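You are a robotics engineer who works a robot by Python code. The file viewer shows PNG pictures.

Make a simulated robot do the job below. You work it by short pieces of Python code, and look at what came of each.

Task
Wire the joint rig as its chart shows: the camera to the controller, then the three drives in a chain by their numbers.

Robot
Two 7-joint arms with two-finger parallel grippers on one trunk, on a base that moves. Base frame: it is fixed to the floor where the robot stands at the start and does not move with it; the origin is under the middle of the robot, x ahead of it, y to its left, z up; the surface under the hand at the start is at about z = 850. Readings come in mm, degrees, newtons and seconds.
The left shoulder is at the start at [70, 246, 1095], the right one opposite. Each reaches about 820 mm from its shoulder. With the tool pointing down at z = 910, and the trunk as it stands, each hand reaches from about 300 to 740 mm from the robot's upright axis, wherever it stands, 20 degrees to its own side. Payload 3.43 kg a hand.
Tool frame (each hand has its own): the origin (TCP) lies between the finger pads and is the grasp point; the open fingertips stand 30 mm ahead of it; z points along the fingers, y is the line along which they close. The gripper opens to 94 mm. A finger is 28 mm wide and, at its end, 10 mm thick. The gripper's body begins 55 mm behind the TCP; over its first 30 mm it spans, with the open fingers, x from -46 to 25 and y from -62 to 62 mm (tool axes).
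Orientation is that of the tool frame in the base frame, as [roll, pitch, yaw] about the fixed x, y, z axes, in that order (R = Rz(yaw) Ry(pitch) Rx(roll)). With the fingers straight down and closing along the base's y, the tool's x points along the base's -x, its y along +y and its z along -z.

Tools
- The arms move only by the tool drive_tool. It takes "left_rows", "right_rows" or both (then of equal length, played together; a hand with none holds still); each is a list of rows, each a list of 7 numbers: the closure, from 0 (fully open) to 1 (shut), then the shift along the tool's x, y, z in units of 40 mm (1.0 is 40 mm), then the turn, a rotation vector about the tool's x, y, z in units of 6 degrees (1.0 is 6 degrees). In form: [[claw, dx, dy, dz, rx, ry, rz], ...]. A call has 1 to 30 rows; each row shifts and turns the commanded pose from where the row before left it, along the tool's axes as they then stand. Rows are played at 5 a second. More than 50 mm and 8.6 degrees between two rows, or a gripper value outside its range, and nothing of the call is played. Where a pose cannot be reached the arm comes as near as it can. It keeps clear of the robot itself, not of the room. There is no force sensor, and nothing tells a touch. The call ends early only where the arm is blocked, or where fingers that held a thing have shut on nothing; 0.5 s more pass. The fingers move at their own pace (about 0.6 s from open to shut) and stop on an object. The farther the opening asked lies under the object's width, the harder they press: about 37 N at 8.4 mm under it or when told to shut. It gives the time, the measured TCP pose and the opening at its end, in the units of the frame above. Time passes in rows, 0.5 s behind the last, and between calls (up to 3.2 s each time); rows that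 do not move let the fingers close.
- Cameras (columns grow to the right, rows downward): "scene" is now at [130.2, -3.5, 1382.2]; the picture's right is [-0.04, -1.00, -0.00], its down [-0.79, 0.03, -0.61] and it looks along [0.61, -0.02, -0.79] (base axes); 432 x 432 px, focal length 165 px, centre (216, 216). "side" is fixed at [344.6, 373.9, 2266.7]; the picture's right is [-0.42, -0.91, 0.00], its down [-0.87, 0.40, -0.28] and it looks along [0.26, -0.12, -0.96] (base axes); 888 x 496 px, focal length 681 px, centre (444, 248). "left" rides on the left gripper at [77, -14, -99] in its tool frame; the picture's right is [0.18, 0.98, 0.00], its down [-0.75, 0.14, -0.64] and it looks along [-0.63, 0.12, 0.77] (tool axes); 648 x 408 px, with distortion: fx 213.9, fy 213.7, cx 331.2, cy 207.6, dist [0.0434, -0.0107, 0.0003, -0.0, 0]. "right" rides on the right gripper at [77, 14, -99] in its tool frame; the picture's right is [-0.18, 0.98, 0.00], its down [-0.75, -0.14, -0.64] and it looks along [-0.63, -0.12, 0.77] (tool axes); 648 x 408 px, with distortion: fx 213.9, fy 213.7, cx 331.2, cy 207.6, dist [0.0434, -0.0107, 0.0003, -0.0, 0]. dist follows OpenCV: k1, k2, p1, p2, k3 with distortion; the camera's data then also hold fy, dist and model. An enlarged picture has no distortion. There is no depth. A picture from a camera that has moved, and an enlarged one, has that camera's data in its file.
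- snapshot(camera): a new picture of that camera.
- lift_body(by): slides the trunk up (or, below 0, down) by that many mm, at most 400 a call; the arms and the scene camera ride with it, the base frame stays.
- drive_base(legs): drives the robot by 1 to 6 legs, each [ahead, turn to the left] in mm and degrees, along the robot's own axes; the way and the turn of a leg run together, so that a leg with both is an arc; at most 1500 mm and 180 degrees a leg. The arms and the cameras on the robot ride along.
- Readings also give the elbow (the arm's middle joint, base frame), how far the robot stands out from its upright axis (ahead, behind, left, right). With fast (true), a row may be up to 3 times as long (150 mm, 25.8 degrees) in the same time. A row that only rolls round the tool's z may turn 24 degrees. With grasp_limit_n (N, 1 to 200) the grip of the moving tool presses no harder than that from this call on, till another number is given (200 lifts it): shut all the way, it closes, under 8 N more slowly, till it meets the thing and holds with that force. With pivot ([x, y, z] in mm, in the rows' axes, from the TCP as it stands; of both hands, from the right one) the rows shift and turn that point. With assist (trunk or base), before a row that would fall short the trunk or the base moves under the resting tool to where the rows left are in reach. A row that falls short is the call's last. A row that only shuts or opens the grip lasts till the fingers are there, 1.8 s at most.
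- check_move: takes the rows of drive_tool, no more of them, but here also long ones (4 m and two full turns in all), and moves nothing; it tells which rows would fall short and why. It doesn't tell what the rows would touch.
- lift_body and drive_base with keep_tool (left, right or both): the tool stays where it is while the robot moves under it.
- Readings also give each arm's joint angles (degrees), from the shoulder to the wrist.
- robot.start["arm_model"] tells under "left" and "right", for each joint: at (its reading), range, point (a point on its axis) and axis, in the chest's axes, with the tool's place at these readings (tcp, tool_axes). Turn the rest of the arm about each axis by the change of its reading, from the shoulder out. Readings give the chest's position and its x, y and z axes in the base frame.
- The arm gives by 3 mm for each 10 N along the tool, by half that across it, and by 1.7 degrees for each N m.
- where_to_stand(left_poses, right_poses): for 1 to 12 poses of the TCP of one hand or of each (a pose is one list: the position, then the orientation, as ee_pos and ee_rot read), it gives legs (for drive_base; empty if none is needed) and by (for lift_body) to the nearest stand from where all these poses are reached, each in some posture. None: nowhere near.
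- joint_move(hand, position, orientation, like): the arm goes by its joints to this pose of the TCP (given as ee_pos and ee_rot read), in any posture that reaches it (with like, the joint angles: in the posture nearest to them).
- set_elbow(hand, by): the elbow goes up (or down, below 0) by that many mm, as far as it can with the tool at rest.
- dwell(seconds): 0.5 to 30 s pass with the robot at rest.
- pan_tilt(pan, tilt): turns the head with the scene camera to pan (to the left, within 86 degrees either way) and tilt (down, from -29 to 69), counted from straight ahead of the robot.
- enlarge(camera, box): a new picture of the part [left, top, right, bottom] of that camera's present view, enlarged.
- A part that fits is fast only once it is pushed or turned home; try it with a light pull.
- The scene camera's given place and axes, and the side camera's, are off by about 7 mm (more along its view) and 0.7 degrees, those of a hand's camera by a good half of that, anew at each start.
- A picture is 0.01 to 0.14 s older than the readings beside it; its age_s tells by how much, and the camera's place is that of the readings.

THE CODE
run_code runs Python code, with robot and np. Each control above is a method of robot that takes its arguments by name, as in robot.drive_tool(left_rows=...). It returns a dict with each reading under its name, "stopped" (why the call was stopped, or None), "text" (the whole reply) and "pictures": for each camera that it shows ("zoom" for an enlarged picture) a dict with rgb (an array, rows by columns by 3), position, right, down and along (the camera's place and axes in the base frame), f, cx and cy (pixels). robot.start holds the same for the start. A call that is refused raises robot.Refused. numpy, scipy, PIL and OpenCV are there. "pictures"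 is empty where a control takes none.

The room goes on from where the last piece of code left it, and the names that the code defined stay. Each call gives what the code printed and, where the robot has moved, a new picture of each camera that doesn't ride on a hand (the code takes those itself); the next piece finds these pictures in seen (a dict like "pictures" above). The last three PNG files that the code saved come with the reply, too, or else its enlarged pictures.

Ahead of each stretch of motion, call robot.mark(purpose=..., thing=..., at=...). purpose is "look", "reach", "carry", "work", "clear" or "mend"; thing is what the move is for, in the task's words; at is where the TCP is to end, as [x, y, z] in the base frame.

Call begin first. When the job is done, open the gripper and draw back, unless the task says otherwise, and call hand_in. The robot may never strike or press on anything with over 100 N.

Request:
begin()

```text
The code runs in /workdir/runs/start0.
time: 0.0
left_ee_pos: [570.2, 123.0, 1082.4]
left_ee_rot: [180.0, 0.1, -180.0]
left_gripper_width: 94.2
left_joint angles: [146.4, -1.9, 19.1, 70.6, 18.3, -92.0, 46.5]
left_elbow: [254.0, 229.3, 1318.2]
right_ee_pos: [322.1, -646.1, 1072.2]
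right_ee_rot: [179.9, 0.0, -180.0]
right_gripper_width: 93.9
right_joint angles: [159.5, 16.6, -60.5, 84.9, 34.9, -84.3, -40.5]
right_elbow: [176.9, -352.1, 1343.0]
trunk travel left (down, up): [-675.0, 165.0]
robot x, y, heading: [1.0, -4.0, 0.1]
stands out: [629.0, 272.0, 309.0, 709.0]
chest position: [0.3, 2.0, 1094.8]
chest axes: [[1.0, 0.0, -0.0001], [0.0, 1.0, 0.0002], [0.0001, -0.0002, 1.0]]
head pan, tilt: [-2.3, 52.1]
at 0 s; pictures: scene, side
```

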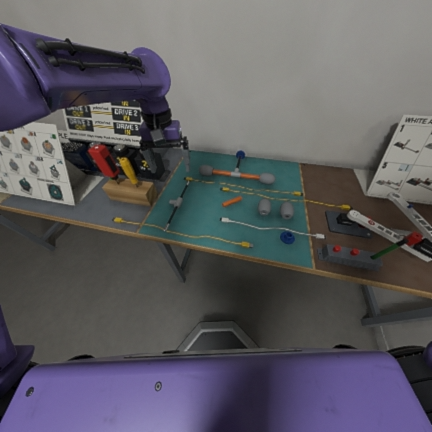

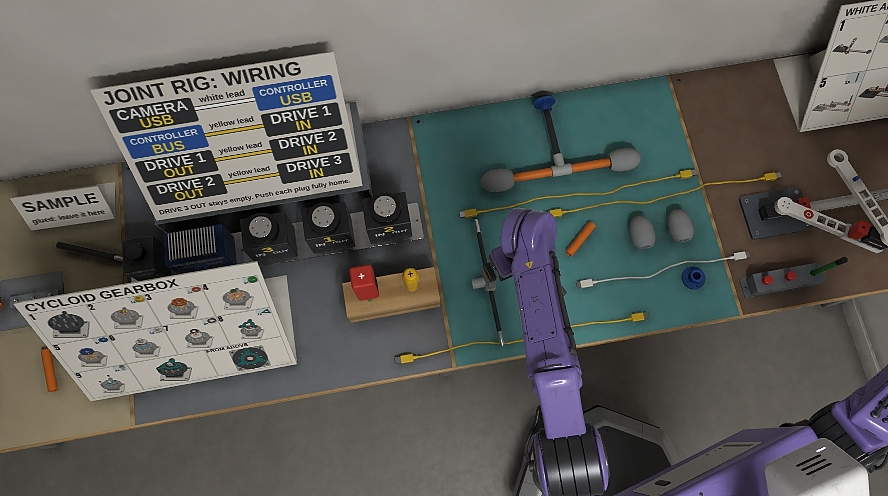

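```python
import json
from PIL import Image
print(robot.start.keys())
print(json.dumps(robot.start['arm_model'],default=lambda o:np.array(o).tolist()))
for k,v in robot.start['pictures'].items():
    print(k,{a:b for a,b in v.items() if a!='rgb'})
r=robot.enlarge(camera='side',box=[80,30,440,290])
r=robot.enlarge(camera='side',box=[220,170,440,290])
r=robot.enlarge(camera='side',box=[40,170,260,290])
```

```text
dict_keys(['stopped', 'text', 'time', 'left_ee_pos', 'left_ee_rot', 'left_gripper_width', 'left_joint angles', 'left_elbow', 'right_ee_pos', 'right_ee_rot', 'right_gripper_width', 'right_joint angles', 'right_elbow', 'trunk travel left (down, up)', 'robot x, y, heading', 'stands out', 'chest position', 'chest axes', 'head pan, tilt', 'pictures', 'arm_model'])
{"left": {"at": [146.44, -1.93, 19.08, 70.58, 18.25, -91.95, 46.51], "range": [[-66.0, 170.0], [-23.0, 147.0], [-147.0, 147.0], [2.0, 144.0], [-164.0, 164.0], [-164.0, 164.0], [-172.0, 172.0]], "point": [[69.9, 177.3, 0.0], [69.9, 246.5, 0.0], [117.8, 243.6, 72.4], [253.0, 227.1, 225.4], [359.2, 195.2, 230.0], [568.7, 122.5, 179.0], [568.7, 122.5, 124.0]], "axis": [[0.0, -1.0, 0.0002], [-0.8334, 0.0001, 0.5526], [-0.5523, 0.0336, -0.833], [0.2901, 0.9445, -0.1543], [-0.9207, 0.3194, 0.2242], [-0.6283, -0.5961, 0.5], [-0.0004, 0.0001, 1.0]], "slides": [false, false, false, false, false, false, false], "tcp": [568.7, 122.5, -11.0], "tool_axes": [[-1.0, -0.0002, -0.0004], [-0.0002, 1.0, -0.0001], [0.0004, -0.0001, -1.0]]}, "right": {"at": [159.52, 16.61, -60.53, 84.91, 34.9, -84.34, -40.48], "range": [[-66.0, 170.0], [-23.0, 147.0], [-147.0, 147.0], [2.0, 144.0], [-164.0, 164.0], [-164.0, 164.0], [-172.0, 172.0]], "point": [[69.9, -176.9, 0.1], [69.9, -246.1, 0.1], [99.0, -270.9, 78.1], [178.0, -353.6, 248.0],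 [230.0, -451.5, 241.0], [321.4, -646.3, 167.3], [321.4, -646.3, 112.3]], "axis": [[0.0, -1.0, 0.0002], [0.9368, -0.0001, -0.3498], [0.3352, -0.2857, 0.8978], [0.8648, 0.4714, -0.1729], [0.402, -0.8564, -0.3239], [-0.5621, -0.6588, -0.5001], [0.0002, -0.0003, -1.0]], "slides": [false, false, false, false, false, false, false], "tcp": [321.4, -646.3, -22.7], "tool_axes": [[-1.0, 0.0, -0.0002], [0.0, 1.0, -0.0003], [0.0002, -0.0003, -1.0]]}}
scene {'position': array([ 130.2,   -3.5, 1382.2]), 'right': array([-4.050e-02, -9.992e-01, -2.000e-04]), 'down': array([-0.7881,  0.032 , -0.6147]), 'along': array([ 0.6142, -0.0248, -0.7888]), 'f': 165.0, 'cx': 216.0, 'cy': 216.0, 'age_s': 0.041}
right {'position': array([ 243.9, -630.5, 1172. ]), 'right': array([1.844e-01, 9.828e-01, 8.000e-04]), 'down': array([ 0.7531, -0.1418,  0.6424]), 'along': array([ 0.6315, -0.1178, -0.7664]), 'f': 213.9, 'cx': 331.2, 'cy': 207.6, 'fy': 213.7, 'dist': array([ 0.0434, -0.0107,  0.0003, -0.    ,  0.    ]), 'model': 'radial', 'age_s': 0.049}
left {'position': array([ 492.9,  108.2, 1181.7]), 'right': array([-1.845e-01,  9.829e-01, -3.000e-04]), 'down': array([0.7536, 0.1417, 0.642 ]), 'along': array([ 0.6309,  0.1182, -0.7668]), 'f': 213.9, 'cx': 331.2, 'cy': 207.6, 'fy': 213.7, 'dist': array([ 0.0434, -0.0107,  0.0003, -0.    ,  0.    ]), 'model': 'radial', 'age_s': 0.038}
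side {'position': array([ 344.6,  373.9, 2266.7]), 'right': array([-0.4165, -0.9091,  0.    ]), 'down': array([-0.8725,  0.3998, -0.2811]), 'along': array([ 0.2555, -0.1171, -0.9597]), 'f': 681.4, 'cx': 444.0, 'cy': 248.0, 'age_s': 0.034}
at 0 s; pictures: 002_zoom.png, 003_zoom.png, 004_zoom.png
```

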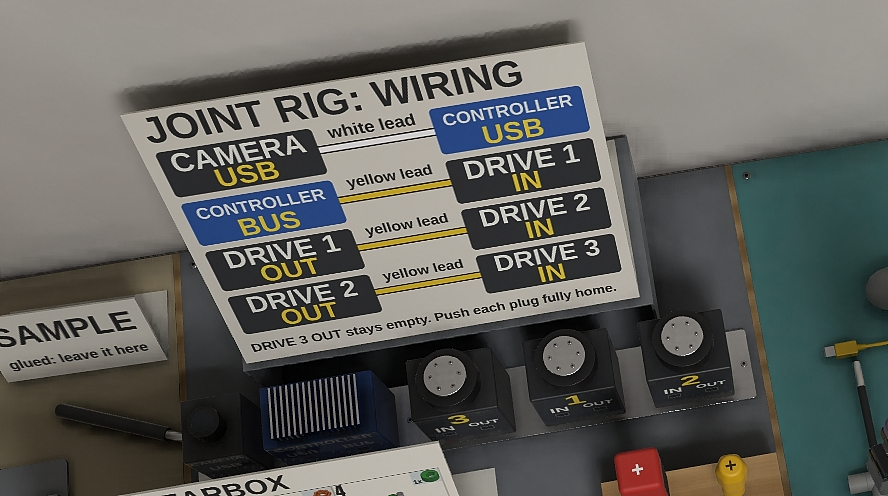

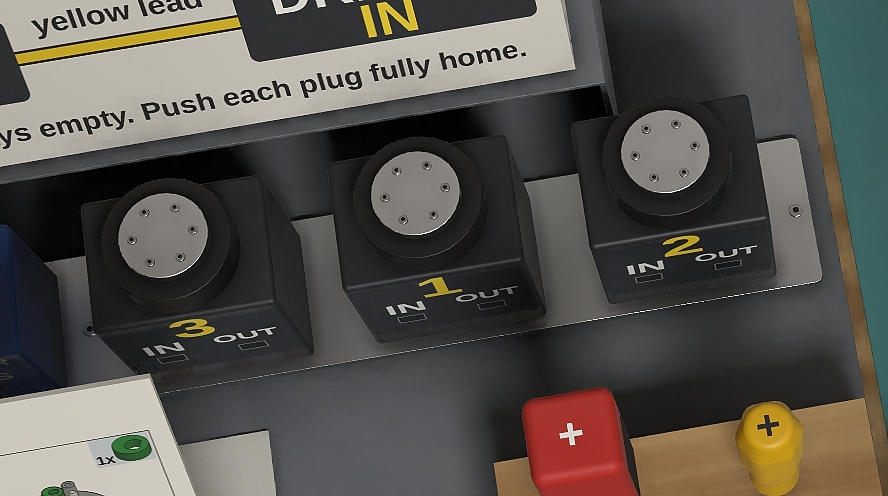

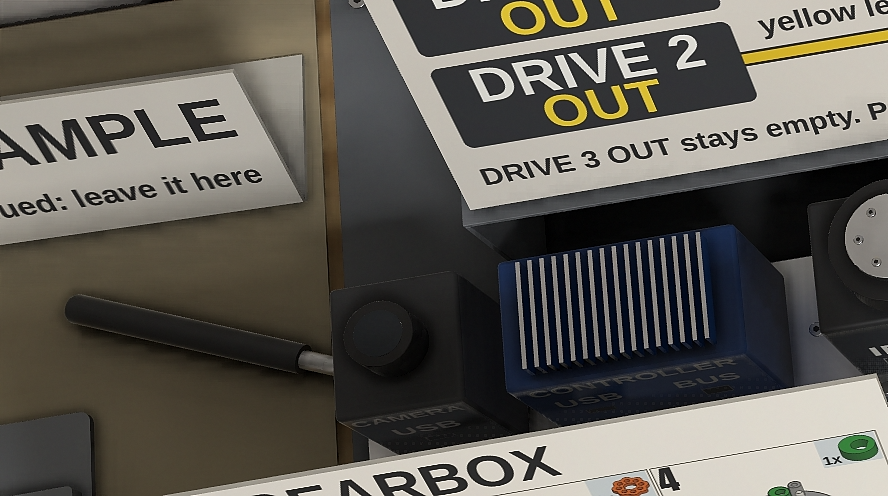

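```python
Image.fromarray(robot.start['pictures']['left']['rgb']).resize((1296,816),Image.LANCZOS).save('l0.png')
r=robot.enlarge(camera='side',box=[430,130,810,350]); Image.fromarray(r['pictures']['zoom']['rgb']).save('a.png'); print({a:b for a,b in r['pictures']['zoom'].items() if a!='rgb'})
r=robot.enlarge(camera='scene',box=[0,70,180,250]); Image.fromarray(r['pictures']['zoom']['rgb']).save('b.png'); print(r['pictures']['zoom']['rgb'].shape,{a:b for a,b in r['pictures']['zoom'].items() if a!='rgb'})
```

```text
{'position': array([ 344.6,  373.9, 2266.7]), 'right': array([-0.4165, -0.9091,  0.    ]), 'down': array([-0.8725,  0.3998, -0.2811]), 'along': array([ 0.2555, -0.1171, -0.9597]), 'f': 1536.2, 'cx': 47.2, 'cy': 266.0, 'age_s': 0.034}
(432, 432, 3) {'position': array([ 130.2,   -3.5, 1382.2]), 'right': array([-4.050e-02, -9.992e-01, -2.000e-04]), 'down': array([-0.7881,  0.032 , -0.6147]), 'along': array([ 0.6142, -0.0248, -0.7888]), 'f': 396.1, 'cx': 518.4, 'cy': 350.4, 'age_s': 0.041}
at 0 s; pictures: l0.png, a.png, b.png
```

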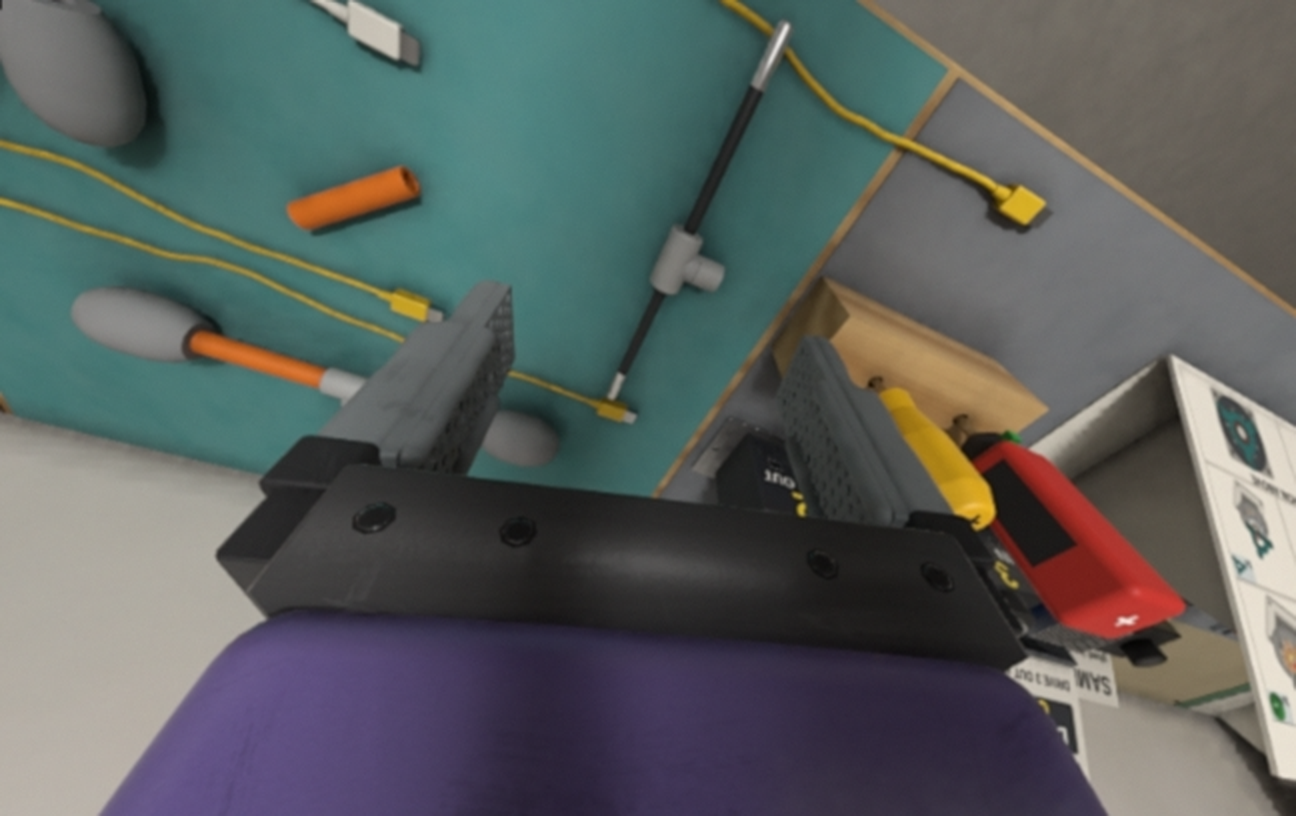

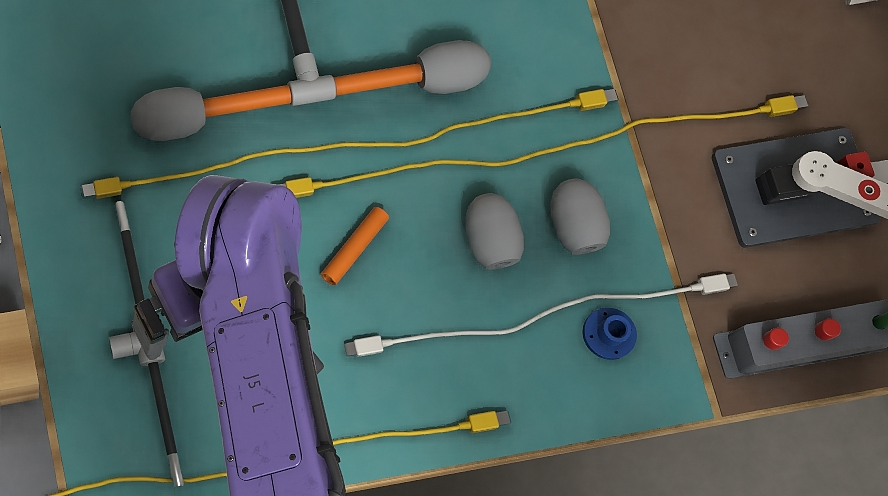

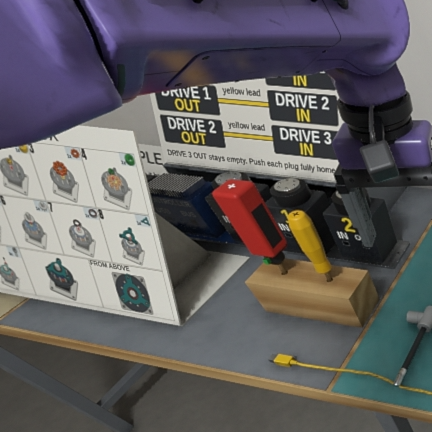

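```python
import cv2
from scipy.spatial.transform import Rotation as Rot
np.set_printoptions(precision=1,suppress=True,linewidth=160)
def ray(p,u,v):
    if 'dist' in p and p.get('dist') is not None:
        K=np.array([[p['f'],0,p['cx']],[0,p.get('fy',p['f']),p['cy']],[0,0,1.]])
        x,y=cv2.undistortPointsIter(np.array([[[u,v]]],float),K,np.array(p['dist'],float),None,None,(3,100,1e-9))[0,0] if hasattr(cv2,'undistortPointsIter') else cv2.undistortPoints(np.array([[[u,v]]],float),K,np.array(p['dist'],float))[0,0]
    else:
        x=(u-p['cx'])/p['f']; y=(v-p['cy'])/p['f']
    d=x*np.array(p['right'])+y*np.array(p['down'])+np.array(p['along'])
    return np.array(p['position'],float),d/np.linalg.norm(d)
def onz(p,u,v,z=850):
    o,d=ray(p,u,v); return o+d*(z-o[2])/d[2]
def proj(p,X):
    X=np.array(X,float)-p['position']
    x,y,z=X@p['right'],X@p['down'],X@p['along']
    x=x/z;y=y/z
    if p.get('dist') is not None:
        k1,k2,p1,p2,k3=p['dist']; r2=x*x+y*y; s=1+k1*r2+k2*r2*r2+k3*r2**3
        x,y=x*s+2*p1*x*y+p2*(r2+2*x*x),y*s+p1*(r2+2*y*y)+2*p2*x*y
    return np.stack([p['cx']+p['f']*x,p['cy']+p.get('fy',p['f'])*y],-1)
def tri(obs):
    A=np.zeros((3,3));b=np.zeros(3);rs=[]
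    for p,u,v in obs:
        o,d=ray(p,u,v);M=np.eye(3)-np.outer(d,d);A+=M;b+=M@o;rs.append((o,d))
    X=np.linalg.solve(A,b)
    return X,[round(float(np.linalg.norm(np.cross(X-o,d))),2) for o,d in rs]
def zoom(cam,box,name=None,scale=1):
    p=robot.enlarge(camera=cam,box=[int(b) for b in box])['pictures']['zoom']
    if name:
        im=Image.fromarray(p['rgb'])
        if scale!=1: im=im.resize((im.width*scale,im.height*scale),Image.LANCZOS)
        im.save(name)
    return p
S0=robot.start['pictures']['side'];C0=robot.start['pictures']['scene'];L0=robot.start['pictures']['left']
for n,uv in dict(edgeL=(0,449),edge1=(134,424),edge2=(453,368),edge3=(742,318),back1=(412,116),back2=(668,74),back0=(120,163),
  y1L=(466,213),y1R=(686,174),y2L=(556,212),y2R=(771,177),wL=(586,284),wR=(740,256),y3L=(405,358),y3R=(640,317),
  signFR=(297,365),signFL=(92,402),signBR=(287,276),blockFL=(349,320),blockFR=(441,305)).items():
    print(n,onz(S0,*uv))
z1=zoom('side',[0,230,330,430],'a.png')
z2=zoom('side',[310,230,530,380],'b.png')
z3=zoom('scene',[60,130,170,240],'c.png',2)
```

```text
edgeL [ 710.8 1179.9  850. ]
edge1 [646.  922.5 850. ]
edge2 [479.8 291.5 850. ]
edge3 [ 321.3 -304.8  850. ]
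back1 [1039.6  136.2  850. ]
back2 [ 889.3 -452.7  850. ]
back0 [1206.3  780.4  850. ]
y1L [774.5 123.6 850. ]
y1R [ 653.1 -363.1  850. ]
y2L [694.2 -57.4 850. ]
y2R [ 567.7 -532.1  850. ]
wL [522.8 -41.  850. ]
wR [ 439.2 -372.4  850. ]
y3L [539.8 373.2 850. ]
y3R [ 412.5 -110.8  850. ]
signFR [619.4 581.5 850. ]
signFL [723.2 987.1 850. ]
signBR [805.  532.6 850. ]
blockFL [661.6 448.2 850. ]
blockFR [610.2 259.1 850. ]
at 0 s; pictures: a.png, b.png, c.png
```

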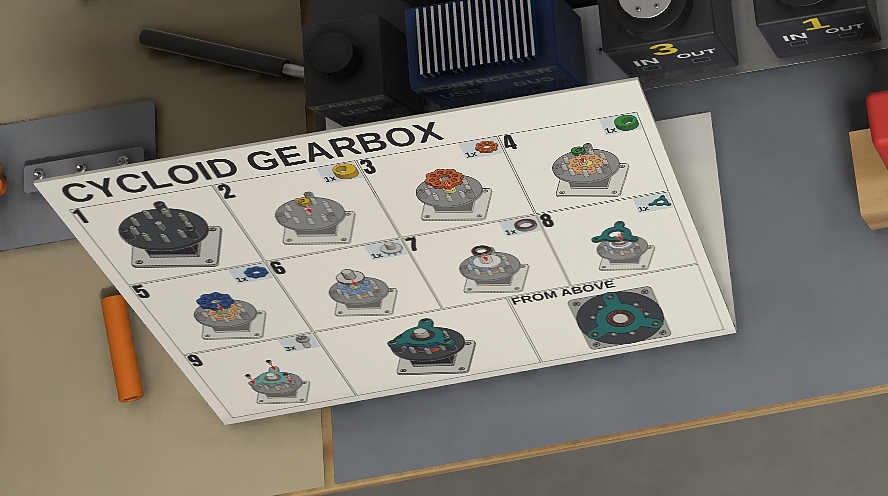

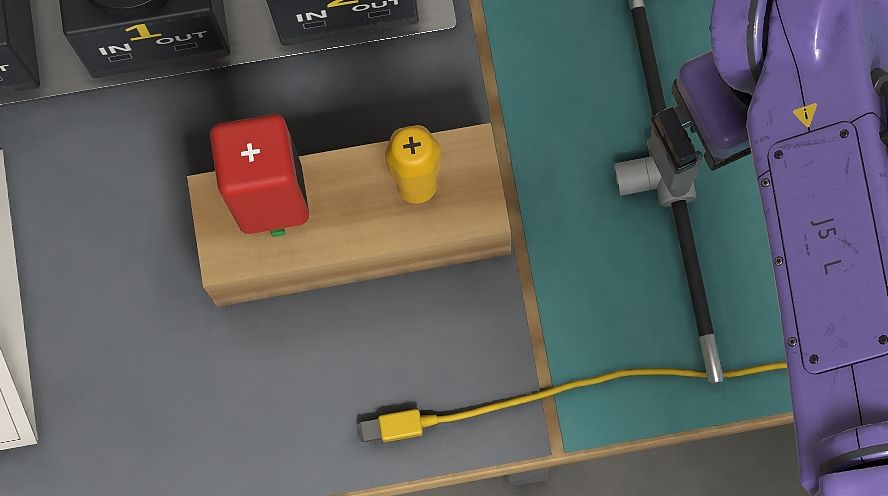

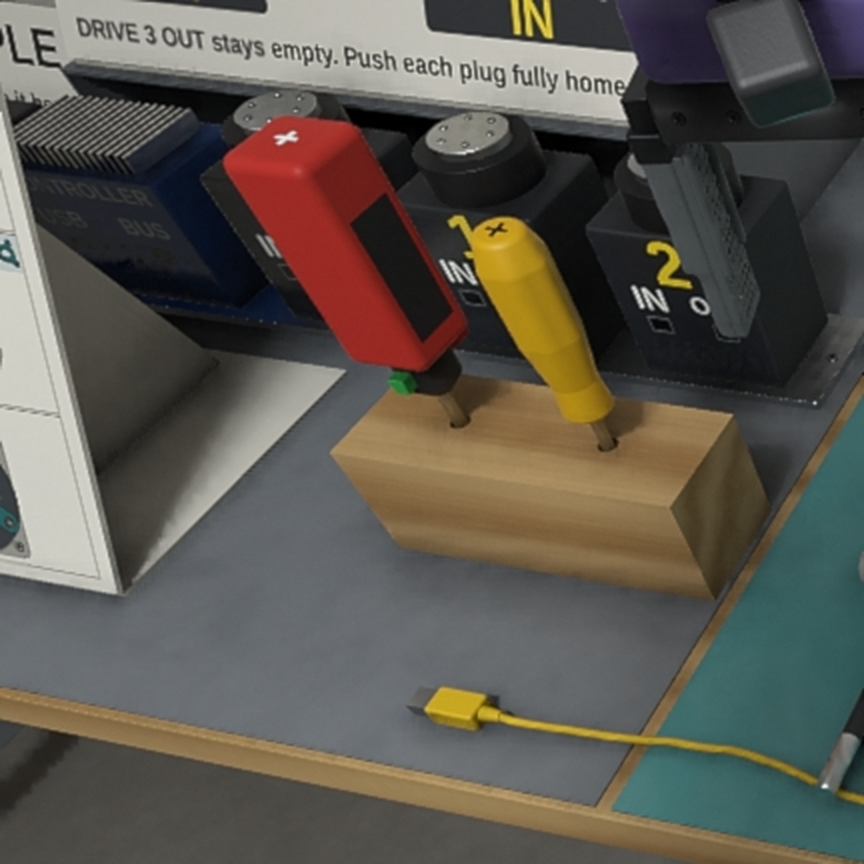

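```python
th=np.radians(-14.8);U=np.array([np.cos(th),np.sin(th),0]);V=np.array([-np.sin(th),np.cos(th),0]);W=np.array([0,0,1.])
RT=np.stack([U,V,W],1)
def T(X): return np.array(X)@RT
def B(x): return RT@np.array(x,float)
for n,(a,b) in dict(bTFL=((331,452),(203,288)),bTFR=((671,508),(510,238)),bTBR=((735,412),(492,123)),bBFR=((714,598),(511,254)),bBFL=((401,548),(217,305)),red=((286,138),(250,153)),yel=((497,230),(412,146)),d2in=((660,325),(315,28)),d1in=((471,298),(120,59)),sign=((122,595),(37,443)),plug=((458,702),(401,424)),rodend=((828,782),(715,378))).items():
    X,e=tri([(z3,a[0]/2,a[1]/2),(z2,*b)]);print(n,X,T(X),e)
z4=zoom('scene',[0,110,110,220],'c.png',2)
z5=zoom('side',[110,200,270,290],'a.png')
im=z5['rgb'].astype(float)/255
Image.fromarray((im**0.5*255).astype(np.uint8)).save('a.png')
z6=zoom('side',[440,190,600,360],'b.png')
```

```text
bTFL [654.7 444.  920.1] [519.5 596.5 920.1] [2.45, 2.45]
bTFR [606.9 260.4 917.8] [520.2 406.8 917.8] [4.46, 4.46]
bTBR [676.4 240.8 920.3] [592.5 405.6 920.3] [4.19, 4.19]
bBFR [609.6 259.8 847.4] [523.  406.9 847.4] [2.82, 2.82]
bBFL [657.1 444.7 846. ] [521.7 597.8 846. ] [1.53, 1.53]
red [ 675.3  384.3 1081.3] [ 554.7  544.1 1081.3] [2.02, 2.02]
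yel [ 650.4  300.6 1049.9] [ 552.   456.8 1049.9] [2.55, 2.55]
d2in [786.9 314.5 895.4] [680.5 505.1 895.4] [4.87, 4.87]
d1in [819.2 436.  895.4] [680.6 630.8 895.4] [3.96, 3.96]
sign [622.3 579.8 851.5] [453.5 719.6 851.5] [1.4, 1.4]
plug [537.4 369.1 856.8] [425.3 494.1 856.8] [0.85, 0.85]
rodend [482.8 177.2 853. ] [421.6 294.6 853. ] [2.14, 2.14]
at 0 s; pictures: c.png, a.png, b.png
```

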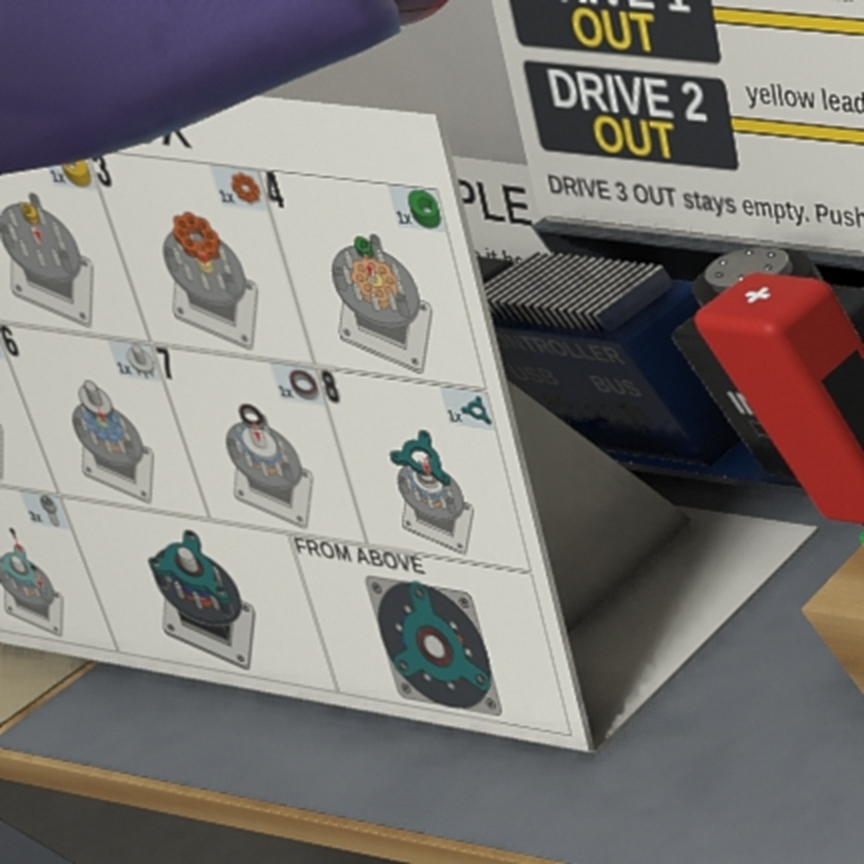

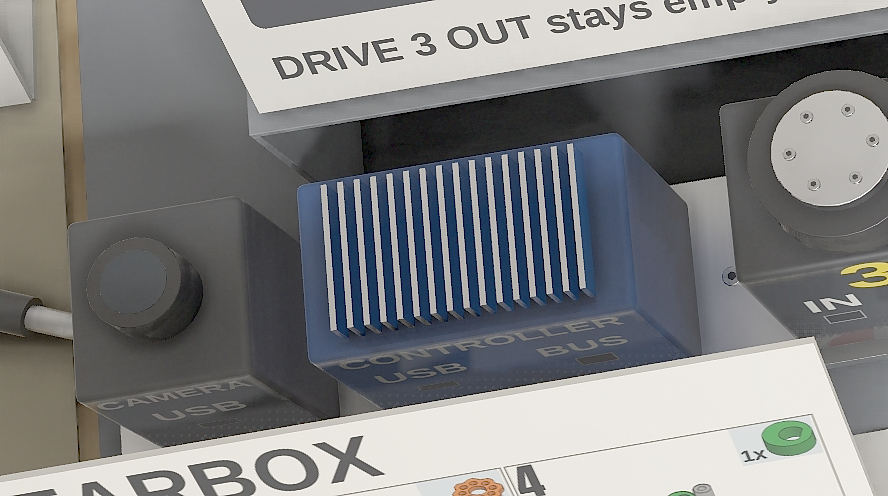

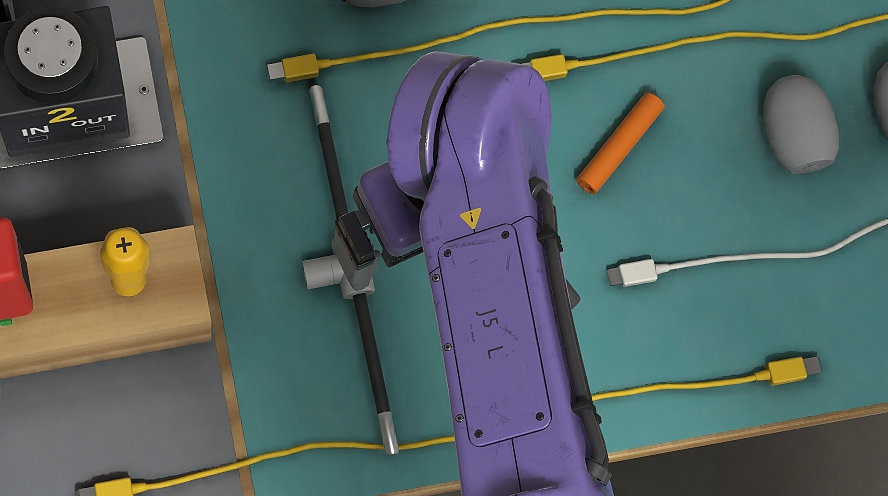

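```python
for n,(a,b) in dict(signTR=((437,115),(z1,641,78)),signFR=((594,750),(z1,736,332)),signBR=((817,527),(z1,710,112)),d3disc=((748,264),(z5,831,147)),finFR=((600,322),(z5,584,288)),finBR=((662,266),(z5,570,145)),chartBL=((548,249),(z5,259,112)),chartBL2=((535,217),(z5,259,112)),ctrlTBR=((690,283),(z5,618,135)),BUS=((615,387),(z5,582,343))).items():
    X,e=tri([(z4,a[0]/2,a[1]/2),b]);print(n,X,T(X),e)
print('strut',T(onz(z4,690/2,520/2,853)),T(onz(z4,568/2,630/2,853)))
def onu(p,u,v,uu):
    o,d=ray(p,u,v); return T(o+d*(uu-o@U)/(d@U))
for n,uv in dict(cam=(222,424),usb=(441,385),bus=(598,358),d3in=(845,317),camTFL=(78,402),camTFR=(248,372),ctrlTFL=(310,364),ctrlTFR=(635,305),d3TFL=(737,283)).items(): print(n,onu(z5,*uv,680.5))
za=zoom('side',[560,265,620,300],'a.png')
zb=zoom('scene',[130,90,202,162],'b.png',2)
zc=zoom('left',[150,0,260,70],'c.png',2)
```

```text
signTR [ 762.8  537.1 1121.4] [ 600.3  714.1 1121.4] [1.31, 1.31]
signFR [622.8 579.6 852.2] [454.1 719.5 852.2] [1.88, 1.88]
signBR [809.2 530.7 851.7] [646.8 719.8 851.7] [3.45, 3.45]
d3disc [879.4 526.1 987. ] [715.9 733.3 987. ] [4.47, 4.47]
finFR [879.2 631.7 953.7] [688.7 835.4 953.7] [3.18, 3.18]
finBR [931.8 616.1 959.3] [743.5 833.6 959.3] [4.71, 4.71]
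chartBL [996.  724.4 941.7] [777.9 954.7 941.7] [0.95, 0.95]
chartBL2 [987.1 715.4 965.6] [771.6 943.8 965.6] [2.84, 2.84]
ctrlTBR [930.8 602.1 949.6] [746.1 819.9 949.6] [2.41, 2.41]
BUS [876.  647.9 912. ] [681.4 850.2 912. ] [2.91, 2.91]
strut [637.5 800.3 853. ] [533.6 801.4 853. ]
cam [680.5 998.2 880.4]
usb [680.5 914.  884. ]
bus [680.5 853.9 885.5]
d3in [680.5 759.6 885.9]
camTFL [ 680.5 1028.2  934.6]
camTFR [680.5 965.4 937. ]
ctrlTFL [680.5 943.8 934.5]
ctrlTFR [680.5 822.7 941. ]
d3TFL [680.5 783.6 947.1]
at 0 s; pictures: a.png, b.png, c.png
```

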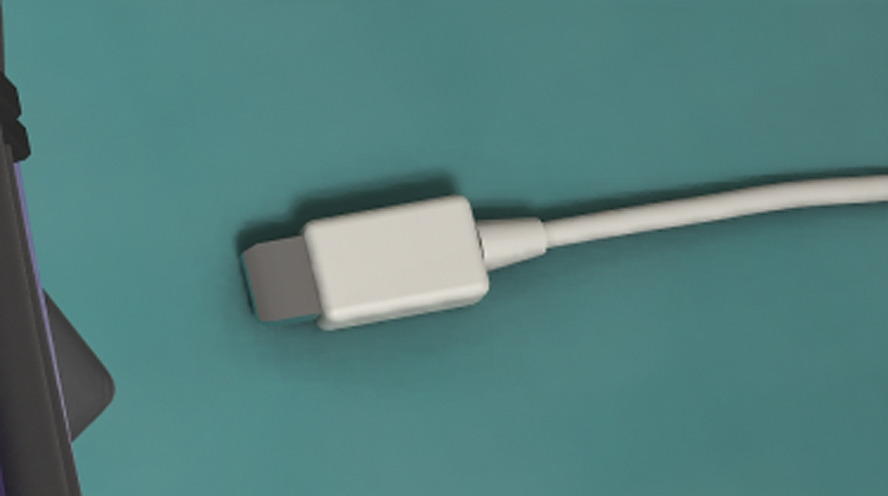

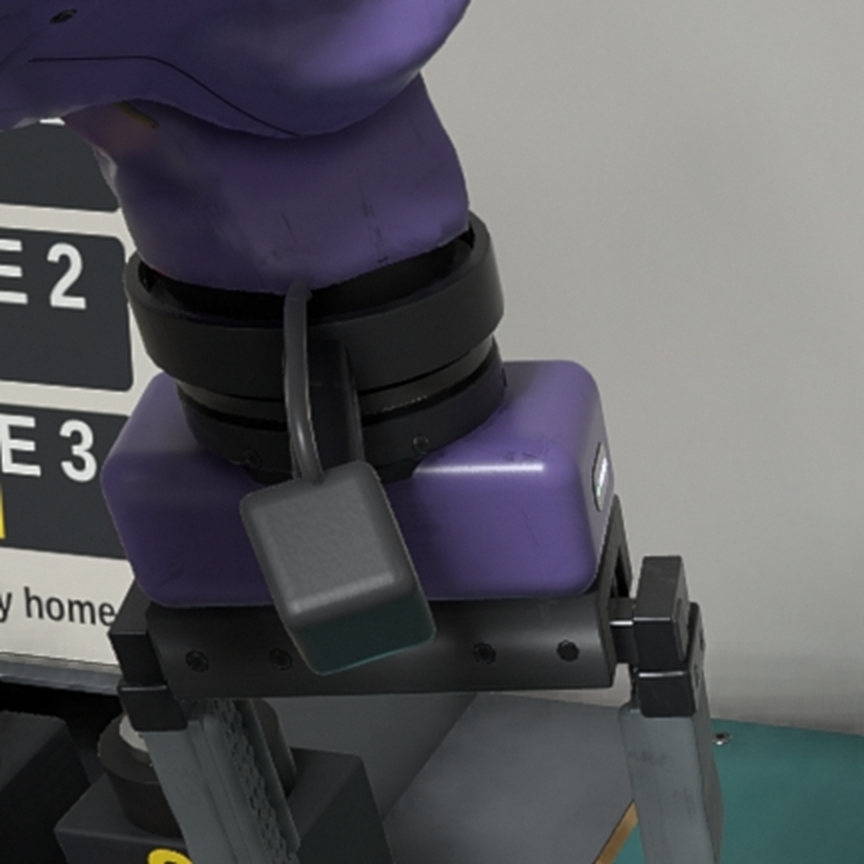

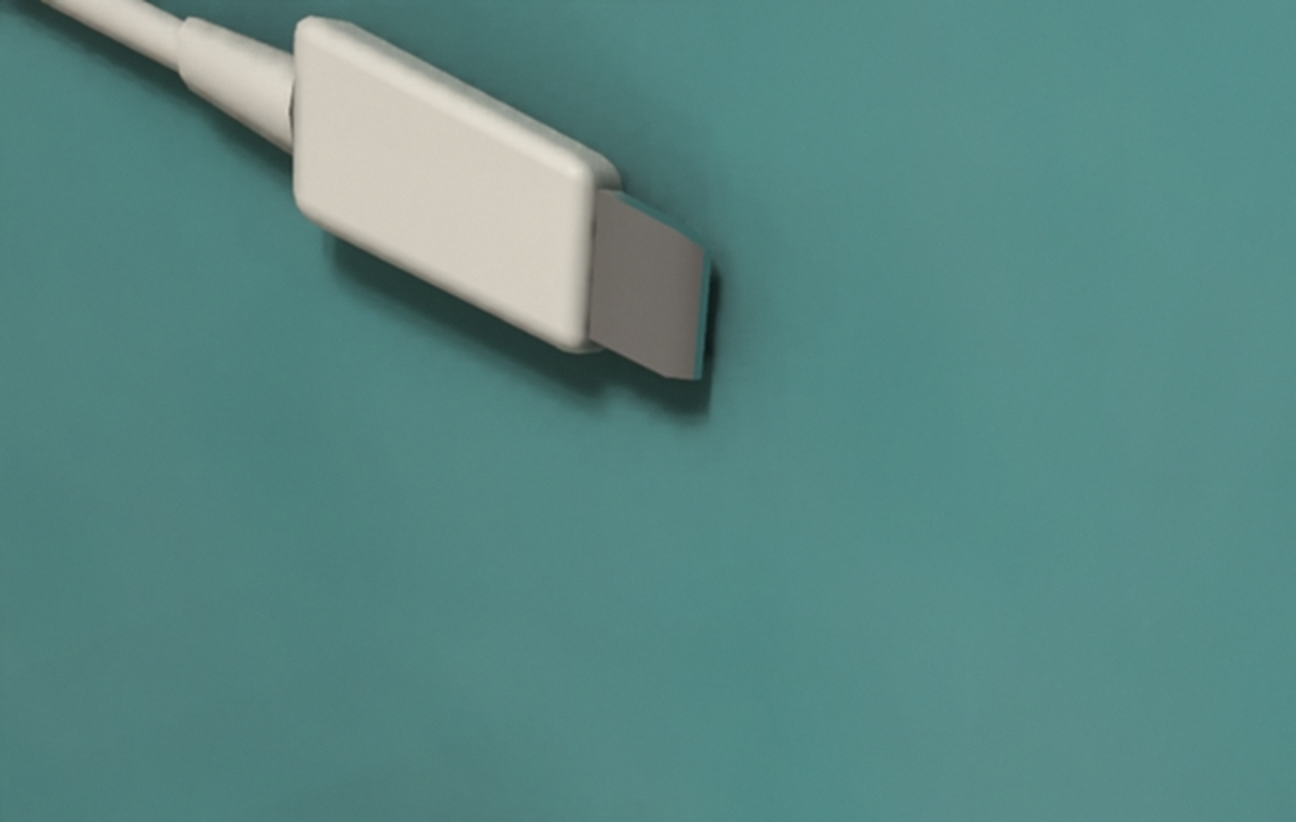

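```python
AM=robot.start['arm_model']
def Rm(rpy): return Rot.from_euler('xyz',rpy,degrees=True).as_matrix()
def fk(hand,q):
    m=AM[hand];R=np.eye(3);t=np.zeros(3);pts=[];axs=[];Ts=[]
    for i in range(7):
        p=np.array(m['point'][i]);a=np.array(m['axis'][i]);a=a/np.linalg.norm(a)
        pts.append(R@p+t);axs.append(R@a)
        Ri=Rot.from_rotvec(a*np.radians(q[i]-m['at'][i])).as_matrix()
        t=t+R@(p-Ri@p);R=R@Ri;Ts.append((R.copy(),t.copy()))
    return np.array(pts),np.array(axs),R@np.array(m['tcp'])+t,R@np.array(m['tool_axes']).T,Ts
st=robot.start
def draw(p,polys,name,scale=1,gamma=1,col=(255,0,0)):
    im=((p['rgb']/255.)**gamma*255).astype(np.uint8)
    im=cv2.resize(im,None,fx=scale,fy=scale,interpolation=cv2.INTER_CUBIC)
    for P in polys:
        uv=proj(p,np.array(P,float).reshape(-1,3))*scale-0.5
        if len(uv)==1: cv2.circle(im,tuple(np.round(uv[0]*16).astype(int)),48,col,1,cv2.LINE_AA,4)
        else: cv2.polylines(im,[np.round(uv*16).astype(np.int32)],False,col,1,cv2.LINE_AA,4)
    Image.fromarray(im).save(name)
def boxl(o,R,lo,hi):
    c=lambda i,j,k:o+R@np.array([(lo,hi)[i][0],(lo,hi)[j][1],(lo,hi)[k][2]])
    return [[c(0,0,0),c(1,0,0),c(1,1,0),c(0,1,0),c(0,0,0),c(0,0,1),c(1,0,1),c(1,1,1),c(0,1,1),c(0,0,1)],[c(1,0,0),c(1,0,1)],[c(1,1,0),c(1,1,1)],[c(0,1,0),c(0,1,1)]]
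def circ(o,a,r):
    a=np.array(a,float);a/=np.linalg.norm(a);e=np.cross(a,[0.3,0.5,0.8]);e/=np.linalg.norm(e);f=np.cross(a,e)
    return [o+r*(np.cos(t)*e+np.sin(t)*f) for t in np.linspace(0,2*np.pi,49)]
P,A,tcp,Rt,_=fk('left',st['left_joint angles'])
P=P+np.array(st['chest position'])
pL=np.array(st['left_ee_pos']);RL=Rm(st['left_ee_rot'])
Rc=np.stack([L0['right'],L0['down'],L0['along']],1)
polys=[list(P)+[pL],[P[5]-60*A[5],P[5]+60*A[5]],[P[5]]]+boxl(L0['position'],Rc,(-12.5,-12.5,-26),(12.5,12.5,-1))+boxl(pL,RL,(-46,-62,-85),(25,62,-55))+[circ(pL+[0,0,135],[0,0,1],40)]+boxl(pL,RL,(-14,47,-50),(14,57,30))+boxl(pL,RL,(-14,-57,-50),(14,-47,30))
zd=zoom('scene',[80,35,220,175]); draw(zd,polys,'a.png',2,0.7)
ze=zoom('side',[440,195,620,325]); draw(ze,polys,'b.png',1,0.7)
zf=zoom('side',[400,200,800,496]); draw(zf,polys,'c.png',1,0.7)
```

```text
at 0 s; pictures: a.png, b.png, c.png
```

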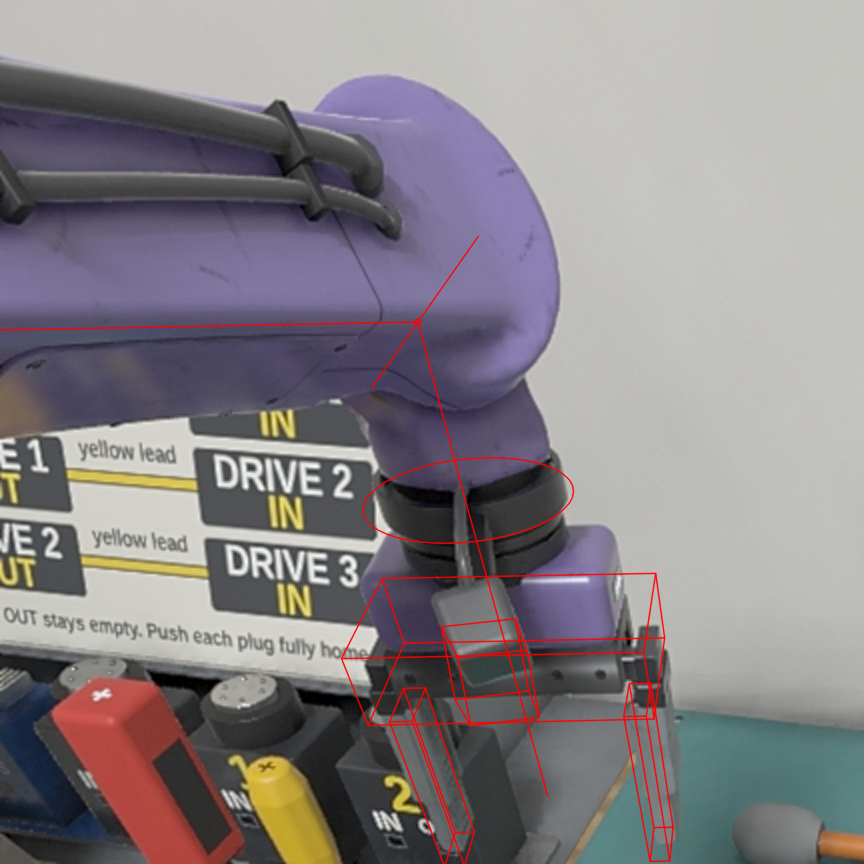

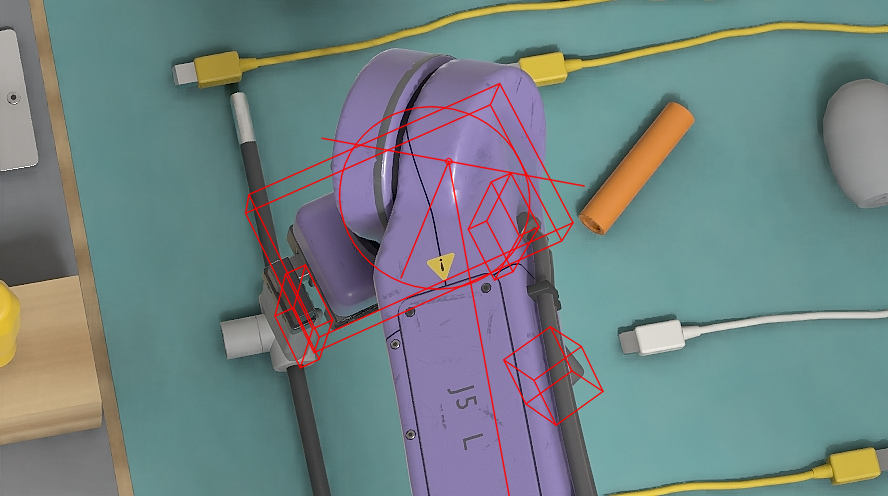

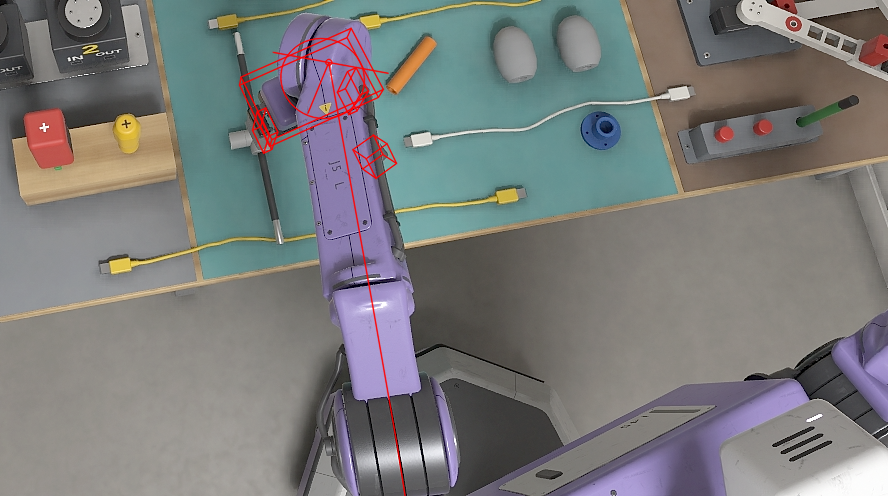

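```python
def zg(cam,box,name,scale=1,gamma=0.6):
    p=zoom(cam,box); draw(p,[],name,scale,gamma); return p
s1=zg('side',[288,180,436,263],'a.png',2,0.55)
c1=zg('scene',[100,128,172,200],'b.png',3,0.55)
c2=zg('scene',[50,118,122,190],'c.png',3,0.5)
```

```text
at 0 s; pictures: a.png, b.png, c.png
```

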